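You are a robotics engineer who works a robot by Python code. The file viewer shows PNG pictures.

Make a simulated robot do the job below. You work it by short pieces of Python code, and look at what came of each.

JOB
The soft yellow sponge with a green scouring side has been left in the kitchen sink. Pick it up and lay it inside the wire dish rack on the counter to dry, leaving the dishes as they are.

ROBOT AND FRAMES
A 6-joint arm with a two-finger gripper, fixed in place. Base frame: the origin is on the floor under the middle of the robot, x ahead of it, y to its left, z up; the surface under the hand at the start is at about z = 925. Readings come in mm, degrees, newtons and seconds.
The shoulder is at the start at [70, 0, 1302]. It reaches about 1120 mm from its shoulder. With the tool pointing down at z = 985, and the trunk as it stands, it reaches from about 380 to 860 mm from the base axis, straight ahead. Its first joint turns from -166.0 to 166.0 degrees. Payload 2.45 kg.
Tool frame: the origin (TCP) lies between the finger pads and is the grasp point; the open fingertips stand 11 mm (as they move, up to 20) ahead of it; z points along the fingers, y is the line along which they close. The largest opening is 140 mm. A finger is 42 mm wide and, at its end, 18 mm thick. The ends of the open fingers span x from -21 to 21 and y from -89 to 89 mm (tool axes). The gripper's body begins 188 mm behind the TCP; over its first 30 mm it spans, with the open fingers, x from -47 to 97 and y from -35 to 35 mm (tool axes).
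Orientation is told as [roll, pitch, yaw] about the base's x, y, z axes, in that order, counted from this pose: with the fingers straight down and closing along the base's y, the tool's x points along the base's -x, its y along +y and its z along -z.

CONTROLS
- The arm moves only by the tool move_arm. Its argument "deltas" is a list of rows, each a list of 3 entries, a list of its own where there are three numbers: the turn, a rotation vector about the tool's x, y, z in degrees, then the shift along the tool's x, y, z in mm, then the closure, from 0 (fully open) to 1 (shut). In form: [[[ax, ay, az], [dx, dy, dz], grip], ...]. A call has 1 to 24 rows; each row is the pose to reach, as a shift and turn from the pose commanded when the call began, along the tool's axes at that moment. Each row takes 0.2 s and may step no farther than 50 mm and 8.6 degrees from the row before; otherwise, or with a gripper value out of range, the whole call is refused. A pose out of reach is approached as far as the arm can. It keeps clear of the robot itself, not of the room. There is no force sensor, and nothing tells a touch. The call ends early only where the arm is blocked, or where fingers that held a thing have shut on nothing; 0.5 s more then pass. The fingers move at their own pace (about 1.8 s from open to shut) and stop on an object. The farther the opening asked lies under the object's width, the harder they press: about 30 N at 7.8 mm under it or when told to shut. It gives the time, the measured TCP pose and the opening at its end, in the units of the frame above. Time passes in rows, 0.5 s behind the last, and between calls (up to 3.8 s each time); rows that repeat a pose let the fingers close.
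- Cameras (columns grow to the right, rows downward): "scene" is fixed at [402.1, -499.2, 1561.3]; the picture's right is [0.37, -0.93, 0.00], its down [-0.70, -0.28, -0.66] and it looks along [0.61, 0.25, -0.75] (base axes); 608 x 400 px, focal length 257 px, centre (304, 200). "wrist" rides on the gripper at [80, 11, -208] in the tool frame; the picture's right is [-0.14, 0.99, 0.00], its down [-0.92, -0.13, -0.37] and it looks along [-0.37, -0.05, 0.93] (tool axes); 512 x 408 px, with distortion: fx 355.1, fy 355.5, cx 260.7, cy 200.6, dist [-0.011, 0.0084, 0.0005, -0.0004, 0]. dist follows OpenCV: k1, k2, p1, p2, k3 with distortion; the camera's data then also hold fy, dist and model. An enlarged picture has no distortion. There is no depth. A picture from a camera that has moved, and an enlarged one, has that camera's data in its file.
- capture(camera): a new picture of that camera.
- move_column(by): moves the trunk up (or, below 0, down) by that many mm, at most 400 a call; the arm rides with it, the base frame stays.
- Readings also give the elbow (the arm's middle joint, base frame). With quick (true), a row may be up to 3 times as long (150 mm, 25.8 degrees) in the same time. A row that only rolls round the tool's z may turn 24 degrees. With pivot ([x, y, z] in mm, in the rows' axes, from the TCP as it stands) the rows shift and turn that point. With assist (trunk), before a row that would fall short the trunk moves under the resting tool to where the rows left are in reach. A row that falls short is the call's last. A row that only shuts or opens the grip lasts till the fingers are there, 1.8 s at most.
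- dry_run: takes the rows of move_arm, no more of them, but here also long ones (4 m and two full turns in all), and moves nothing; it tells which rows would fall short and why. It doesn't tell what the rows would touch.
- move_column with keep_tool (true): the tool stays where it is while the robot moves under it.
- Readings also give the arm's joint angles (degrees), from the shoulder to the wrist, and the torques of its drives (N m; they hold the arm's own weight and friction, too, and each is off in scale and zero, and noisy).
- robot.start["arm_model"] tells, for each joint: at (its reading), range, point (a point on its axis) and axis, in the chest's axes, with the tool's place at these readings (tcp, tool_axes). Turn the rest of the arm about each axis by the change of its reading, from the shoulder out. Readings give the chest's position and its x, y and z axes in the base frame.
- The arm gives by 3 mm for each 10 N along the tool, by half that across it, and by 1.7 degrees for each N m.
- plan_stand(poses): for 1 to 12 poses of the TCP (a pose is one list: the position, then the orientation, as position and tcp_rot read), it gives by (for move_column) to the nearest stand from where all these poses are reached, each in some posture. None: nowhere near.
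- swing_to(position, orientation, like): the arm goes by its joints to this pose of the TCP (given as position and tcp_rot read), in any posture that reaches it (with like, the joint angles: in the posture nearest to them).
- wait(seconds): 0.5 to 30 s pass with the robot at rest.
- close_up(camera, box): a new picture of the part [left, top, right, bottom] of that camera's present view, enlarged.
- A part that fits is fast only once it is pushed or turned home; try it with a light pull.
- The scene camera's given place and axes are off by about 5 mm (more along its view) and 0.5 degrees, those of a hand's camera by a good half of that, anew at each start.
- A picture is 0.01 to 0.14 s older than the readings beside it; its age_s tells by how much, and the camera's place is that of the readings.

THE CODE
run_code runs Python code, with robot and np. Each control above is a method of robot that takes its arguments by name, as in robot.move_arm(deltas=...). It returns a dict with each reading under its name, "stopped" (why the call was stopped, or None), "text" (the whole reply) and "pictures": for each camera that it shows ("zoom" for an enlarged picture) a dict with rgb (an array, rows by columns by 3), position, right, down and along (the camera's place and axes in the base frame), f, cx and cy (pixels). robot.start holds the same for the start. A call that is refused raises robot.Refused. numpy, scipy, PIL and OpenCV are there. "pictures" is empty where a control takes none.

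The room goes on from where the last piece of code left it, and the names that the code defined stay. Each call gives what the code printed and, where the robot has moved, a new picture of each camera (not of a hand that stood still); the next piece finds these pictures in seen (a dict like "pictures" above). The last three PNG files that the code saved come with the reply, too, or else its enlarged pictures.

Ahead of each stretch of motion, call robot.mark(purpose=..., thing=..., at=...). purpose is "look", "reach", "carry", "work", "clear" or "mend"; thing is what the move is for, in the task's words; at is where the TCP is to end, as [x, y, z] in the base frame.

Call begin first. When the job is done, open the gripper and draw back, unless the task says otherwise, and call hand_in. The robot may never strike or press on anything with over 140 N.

Request:
begin()

```text
The code runs in /workdir/runs/start0.
clock: 0.0
position: [651.6, 163.9, 1129.7]
tcp_rot: [0.0, 0.0, 0.0]
width: 140.0
joint angles: [-15.7, 33.3, 0.0, 90.0, 0.0, 56.7, 15.8]
joint torques: [0.61, -26.68, -0.66, -8.56, 0.03, 0.11, 0.14]
elbow: [324.4, 71.8, 1626.0]
trunk travel left (down, up): [-112.0, 118.0]
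chest position: [40.2, 0.2, 1302.7]
chest axes: [[1.0, -0.0004, 0.0], [0.0004, 1.0, 0.0], [0.0, 0.0, 1.0]]
at 0 s; pictures: scene, wrist
```

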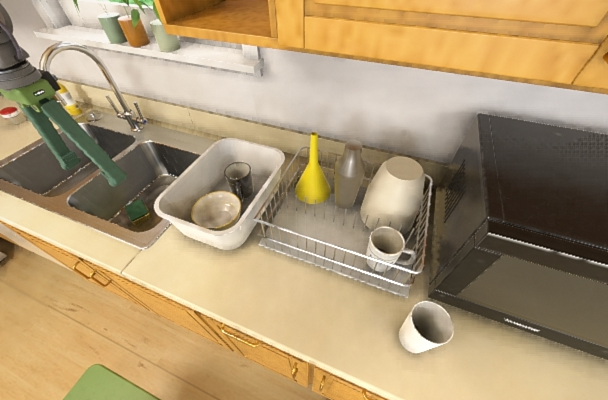

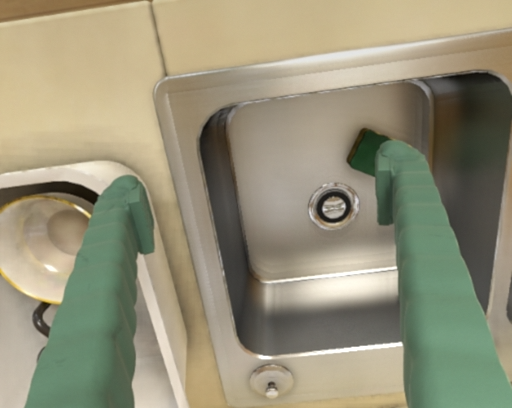

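```python
from PIL import Image
print(robot.start.keys())
for k,v in robot.start['pictures'].items():
    print(k,{a:b for a,b in v.items() if a!='rgb'})
print(robot.start['arm_model'])
def cu(cam,box,name):
    r=robot.close_up(camera=cam,box=box)
    p=r['pictures']['zoom']
    Image.fromarray(p['rgb']).save(name)
    print(name,p['rgb'].shape,{a:b for a,b in p.items() if a!='rgb'})
    return p
z1=cu('scene',[95,175,185,240],'z1.png')
z2=cu('scene',[240,120,450,310],'z2.png')
z3=cu('wrist',[300,100,450,230],'z3.png')
```

```text
dict_keys(['stopped', 'text', 'clock', 'position', 'tcp_rot', 'width', 'joint angles', 'joint torques', 'elbow', 'trunk travel left (down, up)', 'chest position', 'chest axes', 'pictures', 'arm_model'])
scene {'position': array([ 402.1, -499.2, 1561.3]), 'right': array([ 0.3714, -0.9285,  0.    ]), 'down': array([-0.6975, -0.279 , -0.66  ]), 'along': array([ 0.6128,  0.2452, -0.7513]), 'f': 256.8, 'cx': 304.0, 'cy': 200.0, 'age_s': 0.096}
wrist {'position': array([ 572.5,  175. , 1339.2]), 'right': array([0.1382, 0.9904, 0.0018]), 'down': array([ 0.9203, -0.1291,  0.3693]), 'along': array([ 0.3661, -0.0494, -0.9293]), 'f': 355.1, 'cx': 260.7, 'cy': 200.6, 'fy': 355.5, 'dist': array([-0.011 ,  0.0084,  0.0005, -0.0004,  0.    ]), 'model': 'radial', 'age_s': 0.109}
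{'at': [-15.75, 33.3, 0.0, 90.01, 0.0, 56.69, 15.77], 'range': [[-164.0, 164.0], [-84.0, 118.0], [0.0, 0.0], [2.0, 147.0], [-164.0, 164.0], [-115.0, 115.0], [-172.0, 172.0]], 'point': [[30.0, 0.0, -175.0], [30.0, 0.0, 0.0], [95.9, 18.6, 104.3], [282.0, 71.1, 325.7], [402.0, 104.9, 291.7], [612.1, 164.1, 148.3], [612.1, 164.1, 78.3]], 'axis': [[0.0, 0.0, -1.0], [-0.2714, 0.9625, 0.0], [0.0, 0.0, 0.0], [-0.2714, 0.9625, 0.0], [0.8044, 0.2268, -0.5491], [-0.2714, 0.9625, 0.0], [0.0, 0.0, -1.0]], 'slides': [False, False, False, False, False, False, False], 'tcp': [612.1, 164.1, -171.7], 'tool_axes': [[-1.0, 0.0004, 0.0], [0.0004, 1.0, 0.0], [0.0, 0.0, -1.0]]}
z1.png (400, 608, 3) {'position': array([ 402.1, -499.2, 1561.3]), 'right': array([ 0.3714, -0.9285,  0.    ]), 'down': array([-0.6975, -0.279 , -0.66  ]), 'along': array([ 0.6128,  0.2452, -0.7513]), 'f': 1580.5, 'cx': 1313.2, 'cy': 153.8, 'age_s': 0.096}
z2.png (400, 608, 3) {'position': array([ 402.1, -499.2, 1561.3]), 'right': array([ 0.3714, -0.9285,  0.    ]), 'down': array([-0.6975, -0.279 , -0.66  ]), 'along': array([ 0.6128,  0.2452, -0.7513]), 'f': 540.7, 'cx': 217.7, 'cy': 168.4, 'age_s': 0.096}
z3.png (410, 512, 3) {'position': array([ 572.5,  175. , 1339.2]), 'right': array([0.1382, 0.9904, 0.0018]), 'down': array([ 0.9203, -0.1291,  0.3693]), 'along': array([ 0.3661, -0.0494, -0.9293]), 'f': 1115.6, 'cx': -104.4, 'cy': 317.0, 'age_s': 0.109}
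at 0 s; pictures: z1.png, z2.png, z3.png
```

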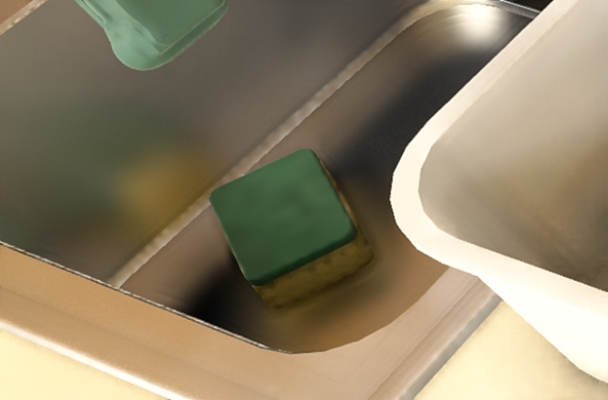

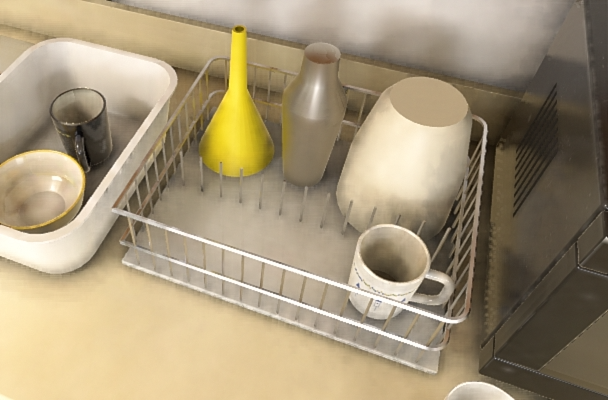

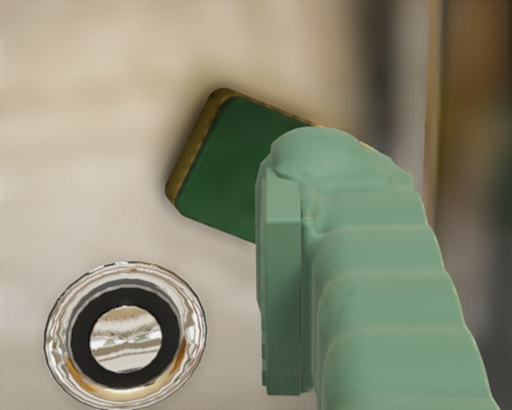

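```python
import cv2
def ray(p,uv):
    u,v=uv
    if 'dist' in p:
        K=np.array([[p['f'],0,p['cx']],[0,p['fy'],p['cy']],[0,0,1]])
        x,y=cv2.undistortPoints(np.array([[[u,v]]],float),K,np.array(p['dist']))[0,0]
    else:
        x=(u-p['cx'])/p['f'];y=(v-p['cy'])/p['f']
    d=np.array(p['along'])+x*np.array(p['right'])+y*np.array(p['down'])
    return np.array(p['position']),d/np.linalg.norm(d)
def onz(p,uv,z):
    o,d=ray(p,uv);return o+d*(z-o[2])/d[2]
def tri(*obs):
    A=np.zeros((3,3));b=np.zeros(3);rs=[]
    for p,uv in obs:
        o,d=ray(p,uv);M=np.eye(3)-np.outer(d,d);A+=M;b+=M@o;rs.append((M,o))
    X=np.linalg.solve(A,b)
    return X.round(1),[round(float(np.linalg.norm(M@(X-o))),1) for M,o in rs]
def proj(p,X):
    d=np.array(X)-p['position'];z=d@p['along']
    return np.array([p['cx']+p['f']*(d@p['right'])/z,p['cy']+p['f']*(d@p['down'])/z])
S=robot.start['pictures']['scene'];W=robot.start['pictures']['wrist']
print(tri((z1,(250,284)),(z3,(230,94))))
print(tri((z1,(358,234)),(z3,(174,207))))
print(tri((z1,(272,308)),(z3,(218,87))))
print(tri((z1,(373,259)),(z3,(164,192))))
for z in (780,790,800,810):
    print(z,[onz(z1,uv,z).round() for uv in [(208,191),(312,146),(360,234),(249,286)]])
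print('sink rim')
for uv in [(157,80),(203,115),(240,356),(495,72),(490,330)]:
    print(uv,onz(W,uv,927).round())
z4=cu('scene',[0,30,230,280],'z4.png')
z5=cu('scene',[245,180,365,280],'z5.png')
z6=cu('wrist',[150,30,512,400],'z6.png')
```

```text
(array([699.8, 329.1, 773.3]), [1.1, 1.1])
(array([756.4, 298.9, 770.5]), [1.3, 1.3])
(array([701.2, 330.5, 745.6]), [0.9, 0.9])
(array([754.9, 299.2, 746.2]), [1.2, 1.2])
780 [array([745., 405., 780.]), array([800., 373., 780.]), array([754., 288., 780.]), array([697., 321., 780.])]
790 [array([741., 394., 790.]), array([795., 362., 790.]), array([749., 278., 790.]), array([693., 311., 790.])]
800 [array([736., 382., 800.]), array([790., 350., 800.]), array([745., 268., 800.]), array([689., 300., 800.])]
810 [array([732., 371., 810.]), array([785., 339., 810.]), array([740., 258., 810.]), array([686., 290., 810.])]
sink rim
(157, 80) [577.  60. 927.]
(203, 115) [622. 102. 927.]
(240, 356) [981.  87. 927.]
(495, 72) [620. 429. 927.]
(490, 330) [984. 458. 927.]
z4.png (400, 608, 3) {'position': array([ 402.1, -499.2, 1561.3]), 'right': array([ 0.3714, -0.9285,  0.    ]), 'down': array([-0.6975, -0.279 , -0.66  ]), 'along': array([ 0.6128,  0.2452, -0.7513]), 'f': 410.9, 'cx': 486.4, 'cy': 272.0, 'age_s': 0.096}
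z5.png (400, 608, 3) {'position': array([ 402.1, -499.2, 1561.3]), 'right': array([ 0.3714, -0.9285,  0.    ]), 'down': array([-0.6975, -0.279 , -0.66  ]), 'along': array([ 0.6128,  0.2452, -0.7513]), 'f': 1027.3, 'cx': 300.0, 'cy': 80.0, 'age_s': 0.096}
z6.png (410, 512, 3) {'position': array([ 572.5,  175. , 1339.2]), 'right': array([0.1382, 0.9904, 0.0018]), 'down': array([ 0.9203, -0.1291,  0.3693]), 'along': array([ 0.3661, -0.0494, -0.9293]), 'f': 392.0, 'cx': 223.1, 'cy': 189.0, 'age_s': 0.109}
at 0 s; pictures: z4.png, z5.png, z6.png
```

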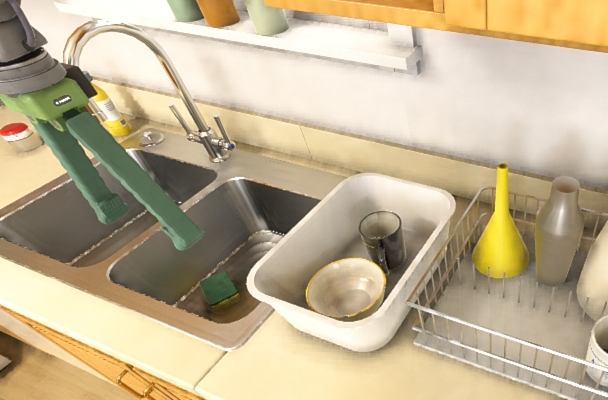

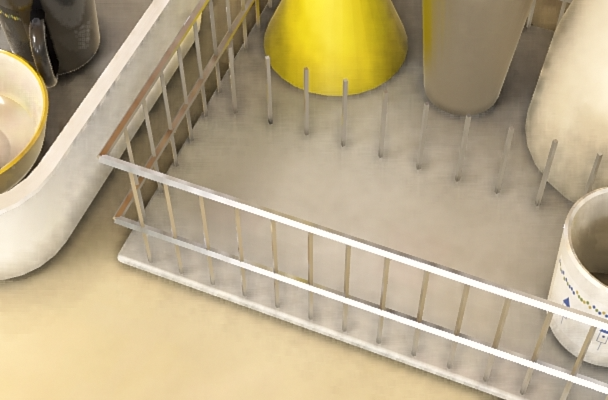

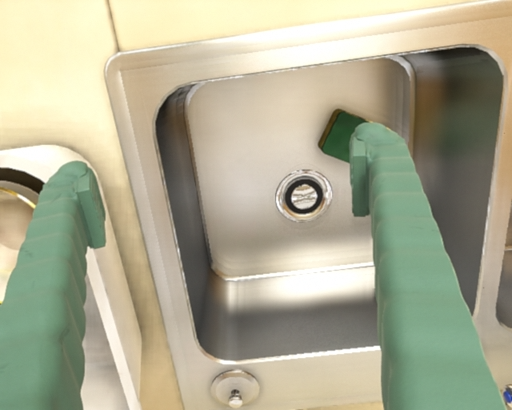

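```python
C=[onz(z1,uv,772) for uv in [(208,191),(312,146),(360,234),(249,286)]]
print(np.round(C),np.mean(C,0))
print('sink floor edges')
for uv in [(408,75),(410,120),(195,90),(222,275),(370,262),(303,195)]:
    print(uv,onz(z6,uv,745).round())
for uv in [(120,280),(250,160),(400,28)]:
    print(uv,onz(z1,uv,750).round())
print('rim',[onz(z6,uv,927).round() for uv in [(503,80),(490,200),(476,305),(300,68),(156,130)]])
print('rack base',[onz(z2,uv,932).round() for uv in [(123,262),(437,371)]])
print('peg feet',[onz(z5,uv,935).round() for uv in [(235,112),(270,123),(307,134),(344,145),(381,157),(419,168),(458,180),(498,192),(538,205)]])
print('front wire feet',[onz(z5,uv,935).round() for uv in [(149,261),(180,272),(212,284),(244,296),(277,307),(311,319),(345,331),(380,343),(416,356),(452,368)]])
print('left wire feet',[onz(z5,uv,935).round() for uv in [(175,164),(191,140),(206,116),(220,93)]])
for z in (1000,1020,1040,1060):
    print(z,'top rail',[onz(z2,uv,z).round() for uv in [(114,210),(455,322),(486,120),(214,58)]])
z7=cu('scene',[20,20,180,150],'z7.png')
z8=cu('scene',[270,190,350,250],'z8.png')
```

```text
[[749. 415. 772.]
 [804. 382. 772.]
 [758. 296. 772.]
 [700. 330. 772.]] [752.56374817 355.6153647  772.        ]
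sink floor edges
(408, 75) [666. 436. 745.]
(410, 120) [734. 441. 745.]
(195, 90) [644. 124. 745.]
(222, 275) [970. 119. 745.]
(370, 262) [980. 381. 745.]
(303, 195) [835. 272. 745.]
(120, 280) [681. 433. 750.]
(250, 160) [790. 436. 750.]
(400, 28) [929. 434. 750.]
rim [array([656., 452., 927.]), array([791., 454., 927.]), array([939., 453., 927.]), array([616., 248., 927.]), array([658.,  92., 927.])]
rack base [array([ 713., -238.,  932.]), array([ 719., -648.,  932.])]
peg feet [array([ 863., -260.,  935.]), array([ 863., -290.,  935.]), array([ 863., -321.,  935.]), array([ 864., -351.,  935.]), array([ 863., -381.,  935.]), array([ 864., -411.,  935.]), array([ 864., -441.,  935.]), array([ 865., -472.,  935.]), array([ 864., -502.,  935.])]
front wire feet [array([ 716., -259.,  935.]), array([ 716., -283.,  935.]), array([ 716., -308.,  935.]), array([ 716., -332.,  935.]), array([ 717., -357.,  935.]), array([ 717., -381.,  935.]), array([ 717., -406.,  935.]), array([ 717., -430.,  935.]), array([ 717., -455.,  935.]), array([ 718., -479.,  935.])]
left wire feet [array([ 799., -238.,  935.]), array([ 824., -240.,  935.]), array([ 850., -240.,  935.]), array([ 876., -240.,  935.])]
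1000 top rail [array([ 744., -218., 1000.]), array([ 747., -644., 1000.]), array([1099., -654., 1000.]), array([1087., -218., 1000.])]
1020 top rail [array([ 731., -228., 1020.]), array([ 735., -638., 1020.]), array([1074., -648., 1020.]), array([1063., -228., 1020.])]
1040 top rail [array([ 719., -238., 1040.]), array([ 723., -633., 1040.]), array([1049., -643., 1040.]), array([1039., -238., 1040.])]
1060 top rail [array([ 707., -248., 1060.]), array([ 711., -628., 1060.]), array([1025., -637., 1060.]), array([1014., -248., 1060.])]
z7.png (400, 608, 3) {'position': array([ 402.1, -499.2, 1561.3]), 'right': array([ 0.3714, -0.9285,  0.    ]), 'down': array([-0.6975, -0.279 , -0.66  ]), 'along': array([ 0.6128,  0.2452, -0.7513]), 'f': 790.2, 'cx': 931.7, 'cy': 553.8, 'age_s': 0.096}
z8.png (400, 608, 3) {'position': array([ 402.1, -499.2, 1561.3]), 'right': array([ 0.3714, -0.9285,  0.    ]), 'down': array([-0.6975, -0.279 , -0.66  ]), 'along': array([ 0.6128,  0.2452, -0.7513]), 'f': 1712.2, 'cx': 264.0, 'cy': 66.7, 'age_s': 0.096}
at 0 s; pictures: z7.png, z8.png
```

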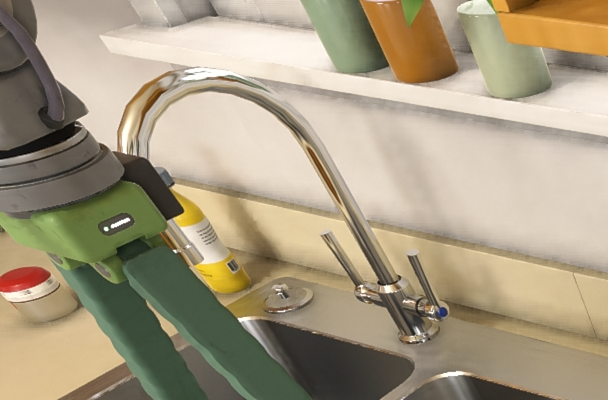

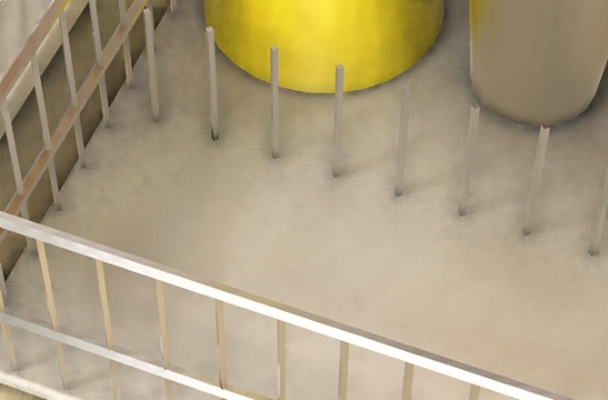

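```python
from scipy.spatial.transform import Rotation as Ro, Slerp
b=onz(z7,(417,332),930);print('tap base',b)
for uv in [(193,258),(135,130),(200,75)]:
    o,d=ray(z7,uv)
    print([ (o+d*(y-o[1])/d[1]).round() for y in (380,420,b[1],520)])
R0=np.diag([-1.,1,-1])
def Rof(rpy): return Ro.from_euler('xyz',rpy,degrees=True).as_matrix()@R0
cur={'p':np.array(robot.start['position'],float),'R':Rof(robot.start['tcp_rot'])}
def rows_from(poses):
    rows=[]
    for p,R,g in poses:
        rv=Ro.from_matrix(cur['R'].T@R).as_rotvec(degrees=True)
        rows.append([rv.tolist(),(cur['R'].T@(np.array(p)-cur['p'])).tolist(),float(g)])
    return rows
def steps(poses):
    P=[cur['p']]+[np.array(p[0]) for p in poses];Rs=[cur['R']]+[p[1] for p in poses]
    return [round(float(np.linalg.norm(a-b)),1) for a,b in zip(P,P[1:])],[round(float(np.degrees(Ro.from_matrix(a.T@b).magnitude())),1) for a,b in zip(Rs,Rs[1:])]
def go(poses,**k):
    r=robot.move_arm(deltas=rows_from(poses),**k)
    print(r['text'])
    if r['stopped'] is None:
        cur['p']=np.array(poses[-1][0],float);cur['R']=poses[-1][1]
    else:
        cur['p']=np.array(r['position'],float);cur['R']=Rof(r['tcp_rot'])
    return r
def bez(P,t):
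    P=[np.array(p,float) for p in P]
    while len(P)>1: P=[a+(b-a)*t for a,b in zip(P,P[1:])]
    return P[0]
def ease(t): return 0.5*t+0.5*(3*t*t-2*t**3)
print(robot.plan_stand(poses=[[752,355,765,0,0,60],[752,355,950,0,0,60],[700,200,1150,0,0,40],[790,-380,1130,0,0,0],[790,-380,958,0,0,0]])['text'])
N=10
app=[]
for i in range(1,N+1):
    t=ease(i/N)
    app.append((bez([cur['p'],[745,340,1080],[752,355,900]],t),Rof([0,0,60*t]),0.25*t))
print(steps(app))
print(robot.dry_run(deltas=rows_from(app+[([752,355,763],Rof([0,0,60]),0.25)]))['text'])
```

```text
tap base [1034.09330345  536.10914055  930.        ]
[array([ 782.,  380., 1197.]), array([ 800.,  420., 1181.]), array([ 850.,  536., 1133.]), array([ 843.,  520., 1139.])]
[array([ 807.,  380., 1299.]), array([ 825.,  420., 1287.]), array([ 878.,  536., 1252.]), array([ 871.,  520., 1257.])]
[array([ 879.,  380., 1319.]), array([ 901.,  420., 1308.]), array([ 964.,  536., 1276.]), array([ 955.,  520., 1280.])]
by: None
([25.7, 33.5, 37.9, 39.7, 39.7, 38.8, 37.2, 34.5, 29.9, 22.7], [3.8, 5.3, 6.4, 7.1, 7.4, 7.4, 7.1, 6.4, 5.3, 3.8])
every row is in reach
at 0 s; pictures: scene, wrist
```

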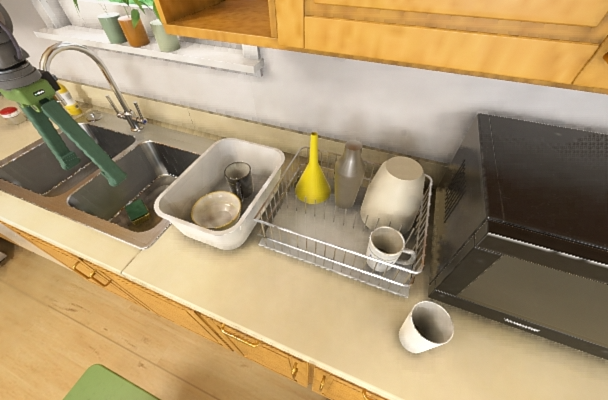

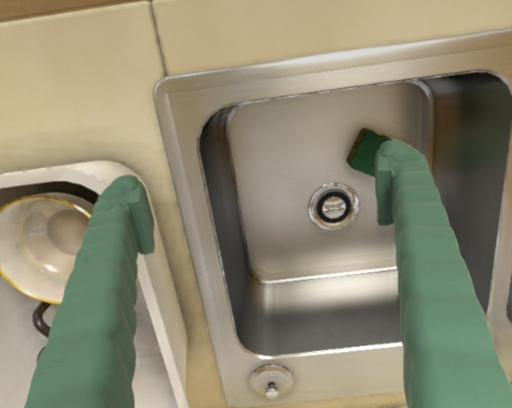

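```python
print('valve',tri((z7,(443,311)),(z6,(508,396))))
pts=[(310,138),(285,108),(250,87),(215,77),(185,78),(155,93),(138,116),(131,145),(136,170)]
for sw in (-30,-15,0,10,20,30,45):
    a=np.radians(180+sw);e=np.array([np.cos(a),np.sin(a),0]);n=np.array([-e[1],e[0],0])
    def pl(uv):
        o,d=ray(z7,uv);X=o+d*((b-o)@n)/(d@n);return X
    Q=np.array([[(pl(uv)-b)@e,pl(uv)[2]] for uv in pts])
    A=np.c_[2*Q,np.ones(len(Q))];s=np.linalg.lstsq(A,(Q**2).sum(1),rcond=None)[0];r=np.sqrt(s[2]+s[0]**2+s[1]**2)
    print(sw,s[:2].round(),r.round(),np.std(np.linalg.norm(Q-s[:2],axis=1)).round(2),pl((193,258)).round(),pl((335,178)).round())
for P in ([752,355,765,0,0,60],[790,-380,1130,0,0,0],[790,-380,958,0,0,0],[790,-340,958,0,0,0],[790,-340,1090,0,0,0],[790,-360,1090,0,0,0],[790,-360,1100,-3,-5,0],[790,-360,958,-3,0,0]):
    print(P,robot.plan_stand(poses=[P])['text'],'|',robot.plan_stand(poses=[[752,355,765,0,0,60],P])['text'])
```

```text
valve (array([1045.6,  474.5,  972.9]), [1.8, 1.8])
-30 [  79. 1183.] 83.0 1.88 [ 887.  621. 1097.] [1038.  534. 1142.]
-15 [  82. 1187.] 84.0 0.73 [ 869.  580. 1114.] [1039.  535. 1142.]
0 [  93. 1183.] 95.0 0.62 [ 850.  536. 1133.] [1039.  536. 1142.]
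10 [ 106. 1173.] 110.0 1.24 [ 835.  501. 1147.] [1040.  537. 1141.]
20 [ 129. 1152.] 138.0 1.92 [ 816.  457. 1166.] [1041.  539. 1141.]
30 [ 171. 1106.] 195.0 2.65 [ 789.  394. 1191.] [1042.  541. 1140.]
45 [350. 830.] 509.0 3.66 [ 710.  212. 1267.] [1048.  550. 1136.]
[752, 355, 765, 0, 0, 60] by: None | by: None
[790, -380, 1130, 0, 0, 0] by: None | by: None
[790, -380, 958, 0, 0, 0] by: None | by: None
[790, -340, 958, 0, 0, 0] by: None | by: None
[790, -340, 1090, 0, 0, 0] by: None | by: None
[790, -360, 1090, 0, 0, 0] by: None | by: None
[790, -360, 1100, -3, -5, 0] by: None | by: None
[790, -360, 958, -3, 0, 0] by: None | by: None
at 0 s; pictures: scene, wrist
```

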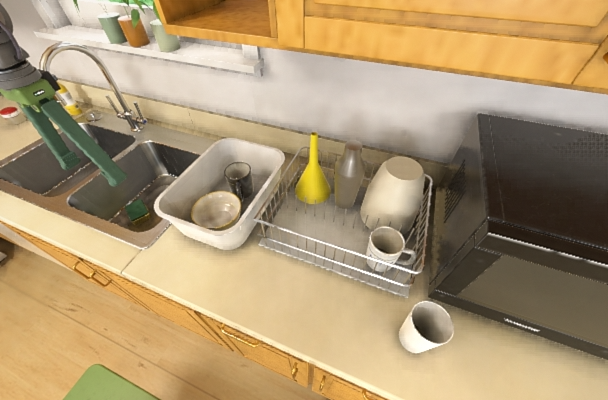

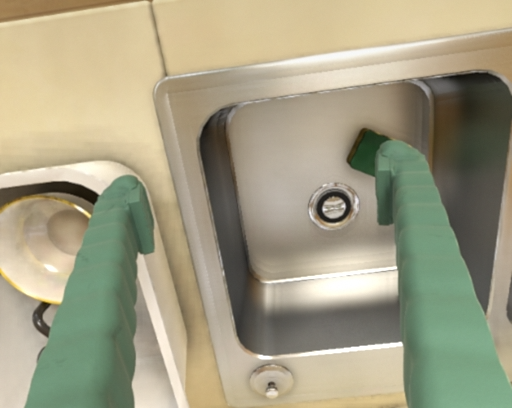

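```python
print('backsplash foot',[onz(z4,uv,925).round() for uv in [(310,160),(460,195),(250,146)]])
za=cu('scene',[130,0,330,130],'za.png')
zb=cu('scene',[140,125,300,260],'zb.png')
zc=cu('wrist',[0,140,220,408],'zc.png')
```

```text
backsplash foot [array([1119.,  302.,  925.]), array([1132., -137.,  925.]), array([1113.,  503.,  925.])]
za.png (400, 608, 3) {'position': array([ 402.1, -499.2, 1561.3]), 'right': array([ 0.3714, -0.9285,  0.    ]), 'down': array([-0.6975, -0.279 , -0.66  ]), 'along': array([ 0.6128,  0.2452, -0.7513]), 'f': 780.7, 'cx': 529.0, 'cy': 608.0, 'age_s': 0.096}
zb.png (400, 608, 3) {'position': array([ 402.1, -499.2, 1561.3]), 'right': array([ 0.3714, -0.9285,  0.    ]), 'down': array([-0.6975, -0.279 , -0.66  ]), 'along': array([ 0.6128,  0.2452, -0.7513]), 'f': 761.0, 'cx': 552.9, 'cy': 222.2, 'age_s': 0.096}
zc.png (410, 512, 3) {'position': array([ 572.5,  175. , 1339.2]), 'right': array([0.1382, 0.9904, 0.0018]), 'down': array([ 0.9203, -0.1291,  0.3693]), 'along': array([ 0.3661, -0.0494, -0.9293]), 'f': 541.8, 'cx': 399.0, 'cy': 92.7, 'age_s': 0.109}
at 0 s; pictures: za.png, zb.png, zc.png
```

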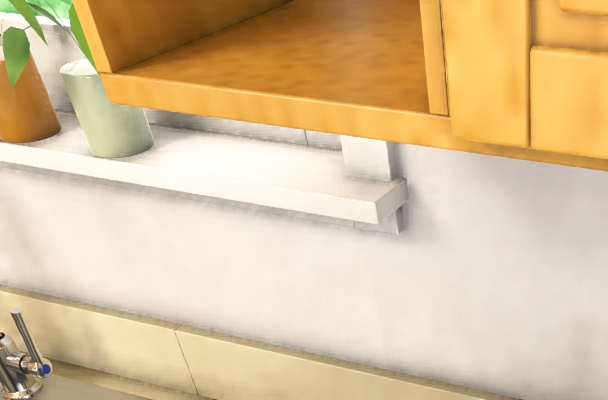

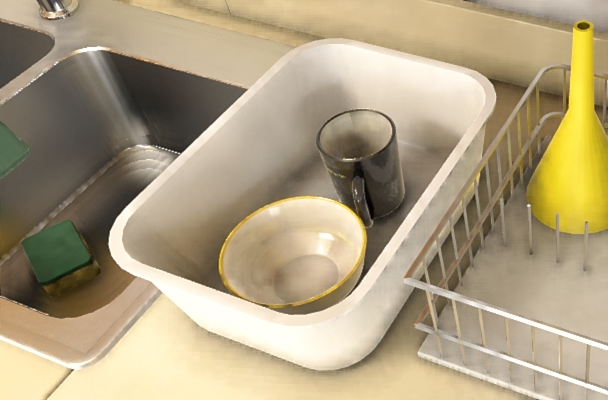

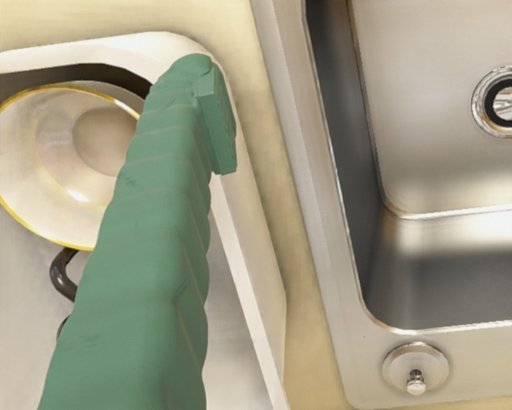

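```python
for z in (1030,1050,1070,1090):
    print(z,'scene',[onz(zb,uv,z).round()[:2] for uv in [(200,138),(130,210),(160,280),(260,313),(400,240),(400,53)]],'wrist',[onz(zc,uv,z).round()[:2] for uv in [(60,42),(140,32),(245,260),(278,380)]])
for z in (1380,1400,1420,1440):
    print(z,[onz(za,uv,z).round() for uv in [(108,102),(450,149)]],[onz(za,uv,z+18).round() for uv in [(113,73),(295,1)]])
for z in (1100,1130,1160):print('funnel top',onz(zb,(584,26),z).round())
print('funnel foot',onz(z5,(335,96),935).round(),'mug',onz(z2,(352,300),935).round())
```

```text
1030 scene [array([808.,  54.]), array([702.,  50.]), array([646., -33.]), array([ 650., -135.]), array([ 764., -205.]), array([1011.,  -65.])] wrist [array([635., -36.]), array([635.,  13.]), array([804.,  34.]), array([919.,  32.])]
1050 scene [array([792.,  33.]), array([690.,  29.]), array([637., -50.]), array([ 640., -149.]), array([ 750., -216.]), array([988., -82.])] wrist [array([630., -22.]), array([631.,  24.]), array([789.,  44.]), array([897.,  41.])]
1070 scene [array([777.,  13.]), array([679.,   9.]), array([628., -68.]), array([ 631., -162.]), array([ 736., -227.]), array([965., -98.])] wrist [array([626.,  -8.]), array([627.,  34.]), array([774.,  53.]), array([874.,  51.])]
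1090 scene [array([762.,  -8.]), array([668., -12.]), array([619., -86.]), array([ 622., -176.]), array([ 723., -238.]), array([ 943., -114.])] wrist [array([622.,   5.]), array([623.,  45.]), array([759.,  62.]), array([852.,  60.])]
1380 [array([ 887.,   20., 1380.]), array([ 894., -248., 1380.])] [array([ 890.,    9., 1398.]), array([1118.,    9., 1398.])]
1400 [array([ 833.,  -37., 1400.]), array([ 840., -276., 1400.])] [array([ 830.,  -53., 1418.]), array([1030.,  -54., 1418.])]
1420 [array([ 780.,  -94., 1420.]), array([ 785., -303., 1420.])] [array([ 770., -115., 1438.]), array([ 943., -116., 1438.])]
1440 [array([ 726., -152., 1440.]), array([ 731., -331., 1440.])] [array([ 711., -178., 1458.]), array([ 855., -178., 1458.])]
funnel top [1043. -278. 1100.]
funnel top [1002. -292. 1130.]
funnel top [ 960. -306. 1160.]
funnel foot [ 908. -327.  935.] mug [ 770. -536.  935.]
at 0 s; pictures: none, as the robot has not moved
```

```python
Rg=Rof([0,-12,60.5]);G=np.array([752.5,355.5,765.])
pre=G-Rg[:,2]*90
N=11
app=[]
for i in range(1,N+1):
    t=ease(i/N);s=min(1,t*1.1)
    app.append((bez([cur['p'],[725,305,1060],pre],t),Rof([0,-12*s,60.5*s]),0.25*s))
print(pre,steps(app))
d=robot.dry_run(deltas=rows_from(app+[(G,Rg,0.25)]))['text'];print(d)
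if 'every row is in reach' in d:
    robot.mark(purpose='reach',thing='sponge',at=G.tolist())
    r=go(app)
```

```text
[743.28574465 339.21385881 853.03328407] ([19.7, 26.2, 31.1, 34.6, 37.0, 38.6, 39.1, 38.3, 35.8, 31.0, 23.7], [3.9, 5.3, 6.3, 7.1, 7.5, 7.7, 7.5, 7.1, 6.3, 3.0, 0.0])
every row is in reach
clock: 2.7
position: [745.1, 339.4, 857.0]
tcp_rot: [0.2, -11.9, 60.3]
width: 106.3
joint angles: [-23.6, 69.1, 0.0, 66.0, 12.3, 35.9, -46.1]
joint torques: [0.27, -35.61, -0.8, -7.7, 0.25, -0.1, 0.12]
elbow: [441.2, 161.7, 1410.5]
joints allow a turn about the tool's z of: [220.0, -120.0]
trunk travel left (down, up): [-112.0, 118.0]
chest position: [40.0, 0.2, 1302.8]
chest axes: [[1.0, 0.0, 0.0002], [0.0, 1.0, 0.0], [-0.0002, 0.0, 1.0]]
at 3 s; pictures: scene, wrist
```

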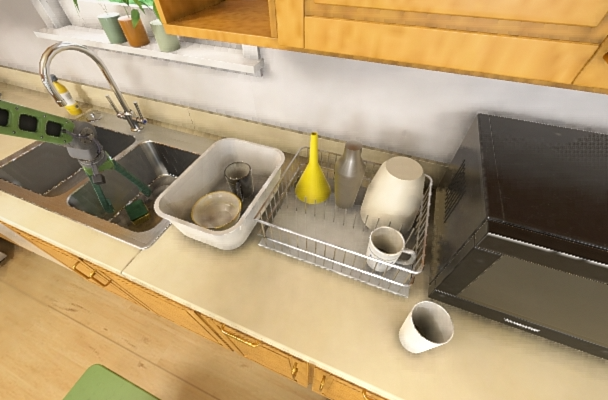

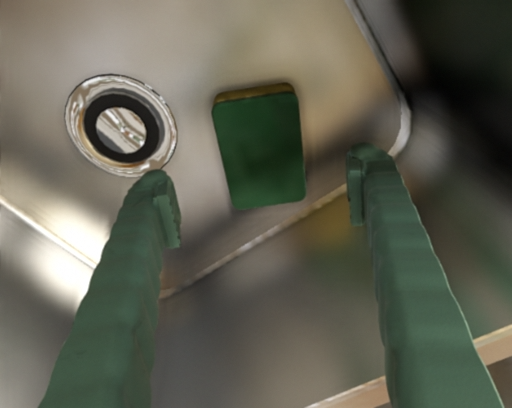

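```python
W2=seen['wrist']
zd=cu('wrist',[180,70,340,220],'zd.png')
r=robot.capture(camera='wrist');print(r['text'])
```

```text
zd.png (410, 512, 3) {'position': array([ 675.8,  239.7, 1044.1]), 'right': array([-0.7945,  0.6064,  0.0301]), 'down': array([0.52  , 0.6541, 0.5494]), 'along': array([ 0.3135,  0.4521, -0.835 ]), 'f': 968.6, 'cx': 257.7, 'cy': 356.6, 'age_s': 0.104}
taken
at 3 s; pictures: zd.png
```

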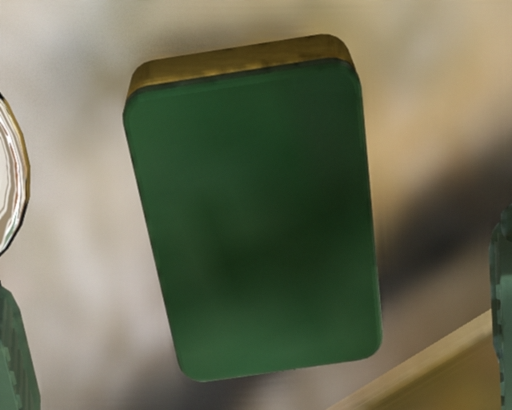

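```python
cw=[(383,356),(181,385),(119,96),(358,56)]
cs=[(206,190),(313,145),(361,235),(248,287)]
for a,c in zip(cw,cs): print(tri((zd,a),(z1,c)))
print('bottom',tri((zd,(340,37)),(z1,(272,308)),(z3,(218,87))),tri((zd,(138,66)),(z1,(373,259)),(z3,(164,192))))
C=np.array([onz(zd,a,772) for a in cw]);print(C.round(1),C.mean(0))
e=(C[0]+C[1]-C[2]-C[3])/2;print(np.linalg.norm(e),np.degrees(np.arctan2(e[1],e[0])),np.linalg.norm(C[0]-C[1]),np.linalg.norm(C[2]-C[3]))
print('drain',tri((W,(333,207)),(W2,(121,126))))
```

```text
(array([743.9, 407.5, 780.2]), [1.4, 1.4])
(array([803.7, 378.3, 775.1]), [0.3, 0.3])
(array([754.5, 291. , 776.1]), [0.7, 0.7])
(array([695.1, 321.3, 780.4]), [1.0, 1.0])
bottom (array([698.9, 325.9, 750.5]), [3.2, 1.5, 3.3]) (array([752.4, 295.3, 750.4]), [3.0, 1.9, 3.1])
[[744.7 413.2 772. ]
 [805.6 379.9 772. ]
 [755.  291.9 772. ]
 [694.8 324.4 772. ]] [749.99766893 352.34162382 772.        ]
101.70788493866345 60.409601364332076 69.39760893558989 68.45279238947013
drain (array([813.5, 261.7, 792.6]), [3.1, 3.1])
at 3 s; pictures: none, as the robot has not moved
```

```python
G=np.array([748.5,350,769.])
p0=cur['p'].copy()
path=[(p0+(G-p0)*t,Rg,0.25) for t in (0.3,0.62,0.87,1.0)]+[(G,Rg,0.59)]
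robot.mark(purpose='reach',thing='sponge',at=G.tolist())
r=go(path)
ze=cu('scene',[95,170,185,240],'ze.png')
```

```text
clock: 5.8
position: [747.2, 349.1, 775.6]
tcp_rot: [0.1, -11.9, 60.3]
width: 58.9
joint angles: [-24.4, 79.2, 0.0, 57.6, 12.3, 34.2, -45.6]
joint torques: [-0.82, -29.97, -0.86, -5.26, 0.16, -0.35, 0.24]
elbow: [447.8, 177.5, 1339.7]
joints allow a turn about the tool's z of: [220.0, -120.0]
trunk travel left (down, up): [-112.0, 118.0]
chest position: [39.3, -0.2, 1302.2]
chest axes: [[1.0, 0.0, 0.0006], [0.0, 1.0, 0.0004], [-0.0006, -0.0004, 1.0]]
ze.png (400, 608, 3) {'position': array([ 402.1, -499.2, 1561.3]), 'right': array([ 0.3714, -0.9285,  0.    ]), 'down': array([-0.6975, -0.279 , -0.66  ]), 'along': array([ 0.6128,  0.2452, -0.7513]), 'f': 1467.6, 'cx': 1241.1, 'cy': 171.4, 'age_s': 0.094}
at 6 s; pictures: scene, wrist, ze.png
```

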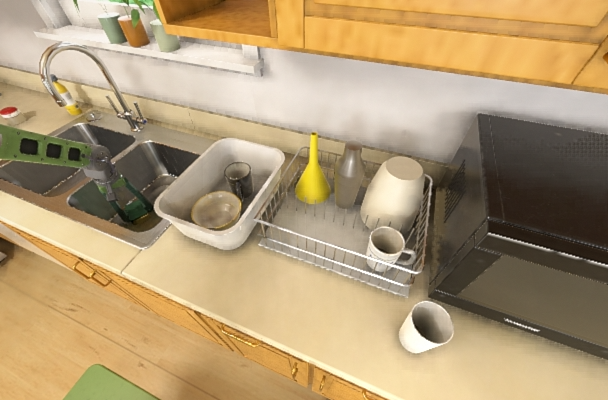

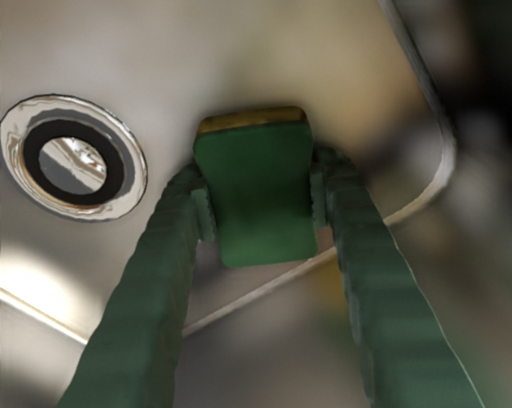

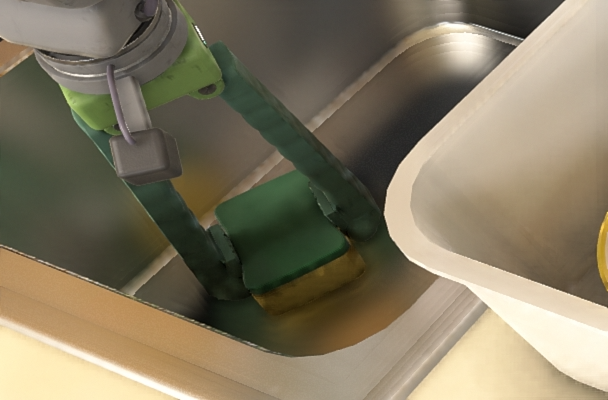

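```python
g=0.59
from scipy.interpolate import CubicSpline
way=np.array([[748.5,350,769,-12,60.5],[741,335,870,-12,59],[728,290,985,-13,52],[712,190,1085,-15,41],[704,50,1118,-17,28],[722,-130,1120,-18,14],[760,-290,1116,-18,3],[786,-365,1092,-17,0]],float)
sl=np.r_[0,np.cumsum(np.linalg.norm(np.diff(way[:,:3],axis=0),axis=1))]
sp=CubicSpline(sl,way,bc_type='natural')
def at(s):
    w=sp(s);return (w[:3],Rof([0,w[3],w[4]]),g)
s1=170
lift=[at(s1*ease(i/5)) for i in range(1,6)]
carry=[at(s1+(sl[-1]-s1)*ease(i/20)) for i in range(1,21)]
print(sl,steps(lift+carry))
Rp=Rof([0,-12,0])
d=robot.dry_run(deltas=rows_from(lift[2:]+carry+[([790,-370,957],Rp,g)]))['text'];print(d)
if 'every row is in reach' in d:
    robot.mark(purpose='carry',thing='sponge',at=[790,-370,957])
    r=go(lift)
    u=proj(S,r['position']).astype(int)
    zf=cu('scene',[int(u[0]-45),int(u[1]-35),int(u[0]+45),int(u[1]+30)],'zf.png')
```

```text
[  0.         102.38285989 226.55612594 368.87970093 512.93871662
 693.84753343 858.34677355 941.27445289] ([25.9, 38.1, 42.1, 38.1, 25.9, 22.2, 27.5, 32.5, 36.7, 39.9, 42.3, 44.4, 46.8, 48.3, 48.4, 48.0, 47.4, 46.5, 45.1, 42.7, 39.4, 35.7, 31.8, 27.4, 22.2], [0.2, 0.4, 1.0, 1.7, 1.5, 1.4, 1.9, 2.3, 2.7, 3.1, 3.6, 4.0, 4.3, 4.3, 4.0, 3.7, 3.6, 3.5, 3.4, 3.0, 2.5, 1.9, 1.3, 1.0, 0.8])
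every row is in reach
clock: 7.5
position: [732.4, 317.8, 937.2]
tcp_rot: [-0.1, -12.3, 55.9]
width: 55.8
joint angles: [-22.7, 58.1, 0.0, 76.2, 11.3, 35.9, -41.8]
joint torques: [0.7, -32.63, -0.7, -8.09, 0.11, -0.03, 0.22]
elbow: [417.1, 145.6, 1487.6]
joints allow a turn about the tool's z of: [210.0, -130.0]
trunk travel left (down, up): [-112.0, 118.0]
chest position: [39.8, 0.1, 1302.1]
chest axes: [[1.0, 0.0, 0.0002], [0.0, 1.0, 0.0001], [-0.0002, -0.0001, 1.0]]
zf.png (400, 608, 3) {'position': array([ 402.1, -499.2, 1561.3]), 'right': array([ 0.3714, -0.9285,  0.    ]), 'down': array([-0.6975, -0.279 , -0.66  ]), 'along': array([ 0.6128,  0.2452, -0.7513]), 'f': 1580.5, 'cx': 1460.9, 'cy': 301.5, 'age_s': 0.108}
at 7 s; pictures: scene, wrist, zf.png
```

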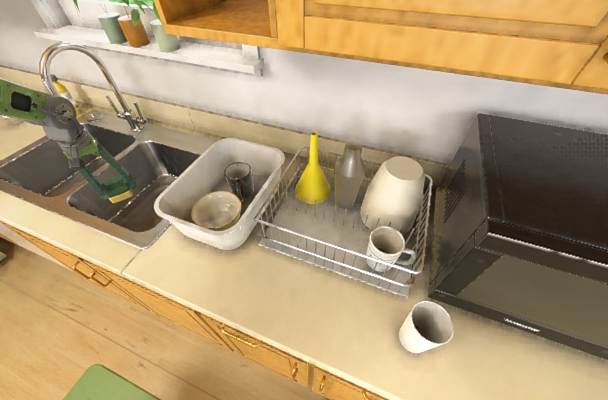

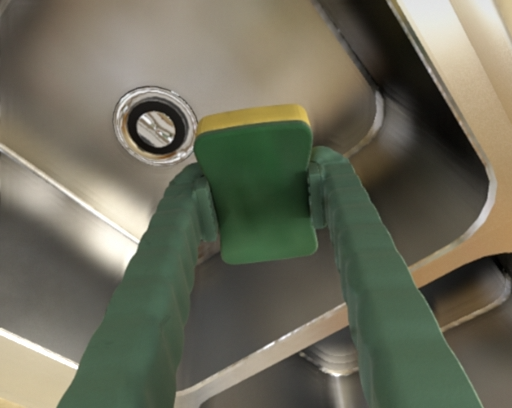

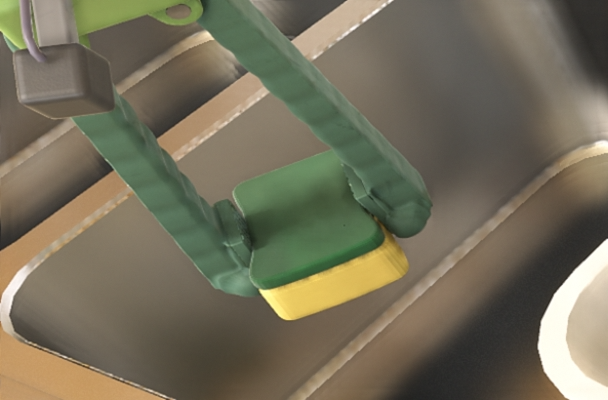

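```python
robot.mark(purpose='carry',thing='sponge',at=[790,-370,957])
r=go(carry)
zg=cu('scene',[220,110,400,290],'zg.png')
```

```text
clock: 11.9
position: [786.7, -366.2, 1093.5]
tcp_rot: [0.0, -17.1, 0.2]
width: 55.8
joint angles: [30.5, 53.0, 0.0, 61.6, 11.1, 51.3, -36.6]
joint torques: [0.09, -34.19, -0.71, -9.54, 0.15, -0.17, 0.26]
elbow: [376.8, -181.1, 1519.5]
joints allow a turn about the tool's z of: [200.0, -130.0]
trunk travel left (down, up): [-112.0, 118.0]
chest position: [38.5, -0.0, 1302.0]
chest axes: [[1.0, 0.0, 0.0003], [0.0, 1.0, -0.0002], [-0.0003, 0.0002, 1.0]]
zg.png (400, 608, 3) {'position': array([ 402.1, -499.2, 1561.3]), 'right': array([ 0.3714, -0.9285,  0.    ]), 'down': array([-0.6975, -0.279 , -0.66  ]), 'along': array([ 0.6128,  0.2452, -0.7513]), 'f': 570.7, 'cx': 290.7, 'cy': 200.0, 'age_s': 0.098}
at 12 s; pictures: scene, wrist, zg.png
```

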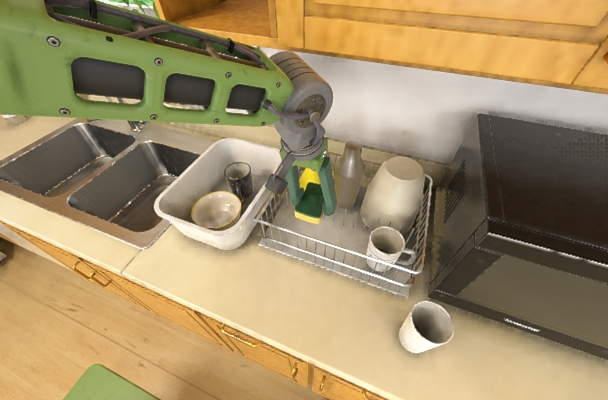

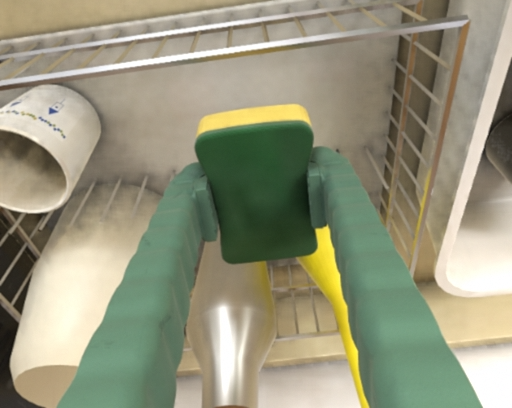

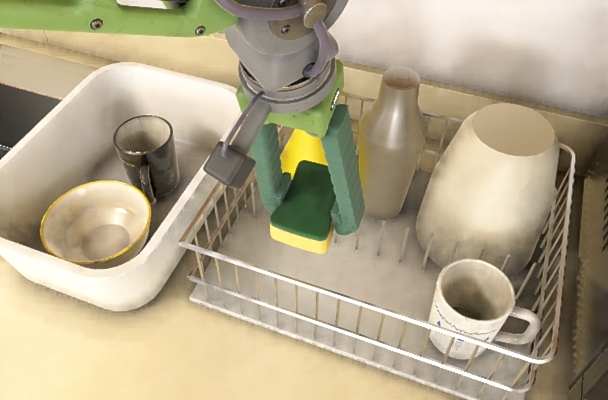

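```python
W3=seen['wrist']
zh=cu('wrist',[330,0,490,128],'zh.png')
zi=cu('wrist',[330,100,490,228],'zi.png')
zj=cu('scene',[248,195,328,255],'zj.png')
print('rail corner',tri((W3,(466,21)),(z5,(103,158))))
```

```text
zh.png (410, 512, 3) {'position': array([ 648.5, -353.8, 1269.2]), 'right': array([0.1271, 0.9912, 0.0394]), 'down': array([ 0.7737, -0.1238,  0.6214]), 'along': array([ 0.6208, -0.0485, -0.7826]), 'f': 1129.0, 'cx': -220.7, 'cy': 640.3, 'age_s': 0.111}
zi.png (410, 512, 3) {'position': array([ 648.5, -353.8, 1269.2]), 'right': array([0.1271, 0.9912, 0.0394]), 'down': array([ 0.7737, -0.1238,  0.6214]), 'along': array([ 0.6208, -0.0485, -0.7826]), 'f': 1129.0, 'cx': -220.5, 'cy': 321.8, 'age_s': 0.111}
zj.png (400, 608, 3) {'position': array([ 402.1, -499.2, 1561.3]), 'right': array([ 0.3714, -0.9285,  0.    ]), 'down': array([-0.6975, -0.279 , -0.66  ]), 'along': array([ 0.6128,  0.2452, -0.7513]), 'f': 1712.2, 'cx': 410.7, 'cy': 33.3, 'age_s': 0.098}
rail corner (array([ 703.6, -248.3, 1069.4]), [3.7, 3.7])
at 12 s; pictures: zh.png, zi.png, zj.png
```

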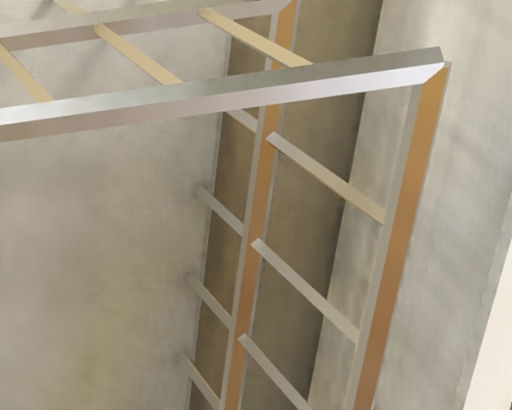

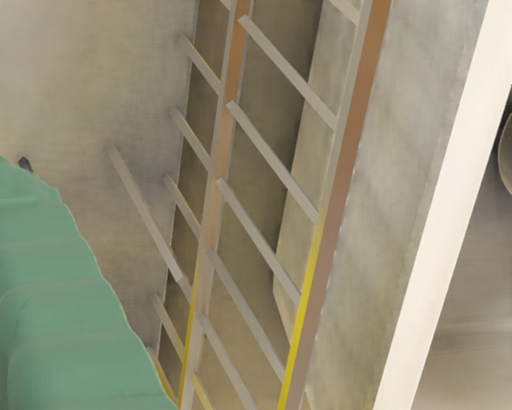

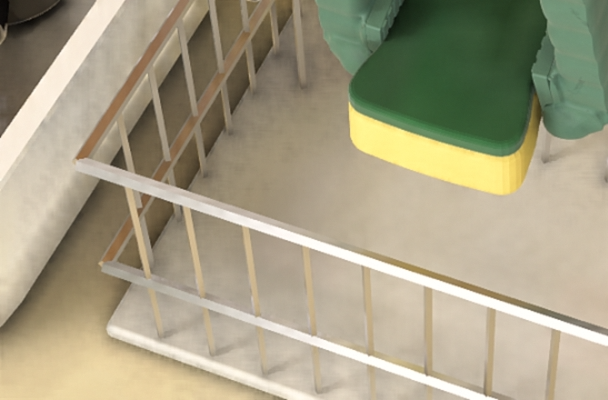

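```python
zk=cu('wrist',[40,120,200,248],'zk.png')
for z in (925,935,945):
    print(z,'wrist pegs',[onz(zi,(112,148),z).round()]+[onz(W3,uv,z).round() for uv in [(146,177),(120,179),(95,182)]])
    print(z,'scene pegs',[onz(z5,uv,z).round() for uv in [(235,112),(498,192),(538,205)]])
    print(z,'front feet',[onz(W3,uv,z).round() for uv in [(268,41),(303,33),(228,45)]])
for z in (1030,1040,1050):
    print(z,'rail',[onz(W3,uv,z).round() for uv in [(0,84),(250,49),(466,21)]],[onz(z5,uv,z).round() for uv in [(103,158),(350,240)]])
print('peg foot',tri((zi,(112,148)),(zj,(303,86))))
print('sponge',[onz(W3,uv,zz).round() for uv,zz in [((199,119),1066),((305,104),1066),((224,265),1100),((318,254),1100)]])
print('plate edge',onz(zj,(110,336),925).round(),[onz(zj,(107,326),z).round() for z in (930,935,940)])
```

```text
zk.png (410, 512, 3) {'position': array([ 648.5, -353.8, 1269.2]), 'right': array([0.1271, 0.9912, 0.0394]), 'down': array([ 0.7737, -0.1238,  0.6214]), 'along': array([ 0.6208, -0.0485, -0.7826]), 'f': 1132.6, 'cx': 705.6, 'cy': 258.0, 'age_s': 0.111}
925 wrist pegs [array([ 863., -250.,  925.]), array([ 866., -502.,  925.]), array([ 864., -533.,  925.]), array([ 864., -562.,  925.])]
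925 scene pegs [array([ 870., -256.,  925.]), array([ 872., -472.,  925.]), array([ 872., -502.,  925.])]
925 front feet [array([ 738., -345.,  925.]), array([ 735., -313.,  925.]), array([ 736., -382.,  925.])]
935 wrist pegs [array([ 856., -253.,  935.]), array([ 860., -498.,  935.]), array([ 858., -527.,  935.]), array([ 857., -556.,  935.])]
935 scene pegs [array([ 863., -260.,  935.]), array([ 865., -472.,  935.]), array([ 864., -502.,  935.])]
935 front feet [array([ 735., -345.,  935.]), array([ 733., -314.,  935.]), array([ 734., -381.,  935.])]
945 wrist pegs [array([ 850., -256.,  945.]), array([ 853., -494.,  945.]), array([ 851., -522.,  945.]), array([ 851., -550.,  945.])]
945 scene pegs [array([ 855., -263.,  945.]), array([ 858., -472.,  945.]), array([ 857., -502.,  945.])]
945 front feet [array([ 733., -345.,  945.]), array([ 730., -315.,  945.]), array([ 731., -380.,  945.])]
1030 rail [array([ 713., -527., 1030.]), array([ 714., -360., 1030.]), array([ 716., -222., 1030.])] [array([ 726., -233., 1030.]), array([ 727., -402., 1030.])]
1040 rail [array([ 710., -520., 1040.]), array([ 711., -359., 1040.]), array([ 713., -228., 1040.])] [array([ 720., -238., 1040.]), array([ 721., -404., 1040.])]
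1050 rail [array([ 707., -513., 1050.]), array([ 708., -359., 1050.]), array([ 710., -233., 1050.])] [array([ 714., -243., 1050.]), array([ 715., -405., 1050.])]
peg foot (array([ 856.6, -257.7,  939.6]), [4.8, 4.8])
sponge [array([ 740., -396., 1066.]), array([ 740., -330., 1066.]), array([ 836., -397., 1100.]), array([ 836., -331., 1100.])]
plate edge [ 713. -236.  925.] [array([ 715., -235.,  930.]), array([ 712., -237.,  935.]), array([ 710., -239.,  940.])]
at 12 s; pictures: zk.png
```

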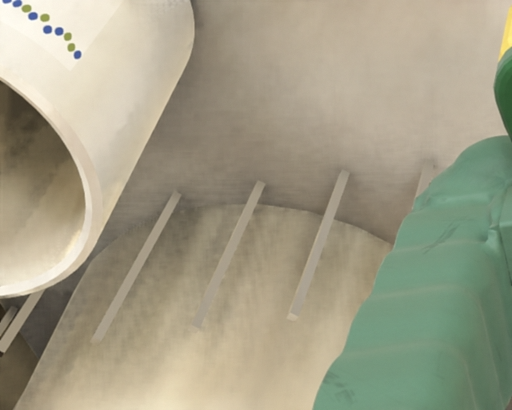

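```python
P=np.array([783.,-372,956])
p0=cur['p'].copy()
down=[]
for t in (0.18,0.43,0.68,0.86,0.96,1.0):
    down.append((p0+(P-p0)*t,Rof([0,-17+5*min(1,t*1.3),0]),g))
print(steps(down))
d=robot.dry_run(deltas=rows_from(down))['text'];print(d)
if 'every row is in reach' in d:
    robot.mark(purpose='carry',thing='sponge',at=P.tolist())
    r=go(down)
    zl=cu('scene',[260,180,360,270],'zl.png')
```

```text
([24.5, 34.1, 34.1, 24.5, 13.6, 5.4], [1.2, 1.6, 1.6, 0.6, 0.0, 0.0])
every row is in reach
clock: 13.5
position: [781.5, -373.2, 957.1]
tcp_rot: [0.0, -12.2, 0.1]
width: 55.8
joint angles: [30.1, 65.9, 0.0, 55.4, 8.1, 48.4, -35.0]
joint torques: [0.51, -36.26, -0.69, -8.57, 0.14, -0.21, 0.17]
elbow: [410.6, -198.8, 1432.7]
joints allow a turn about the tool's z of: [200.0, -130.0]
trunk travel left (down, up): [-112.0, 118.0]
chest position: [38.9, -0.2, 1301.9]
chest axes: [[1.0, 0.0, 0.0], [0.0, 1.0, 0.0], [0.0, 0.0, 1.0]]
zl.png (400, 608, 3) {'position': array([ 402.1, -499.2, 1561.3]), 'right': array([ 0.3714, -0.9285,  0.    ]), 'down': array([-0.6975, -0.279 , -0.66  ]), 'along': array([ 0.6128,  0.2452, -0.7513]), 'f': 1141.4, 'cx': 277.3, 'cy': 88.9, 'age_s': 0.095}
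at 13 s; pictures: scene, wrist, zl.png
```

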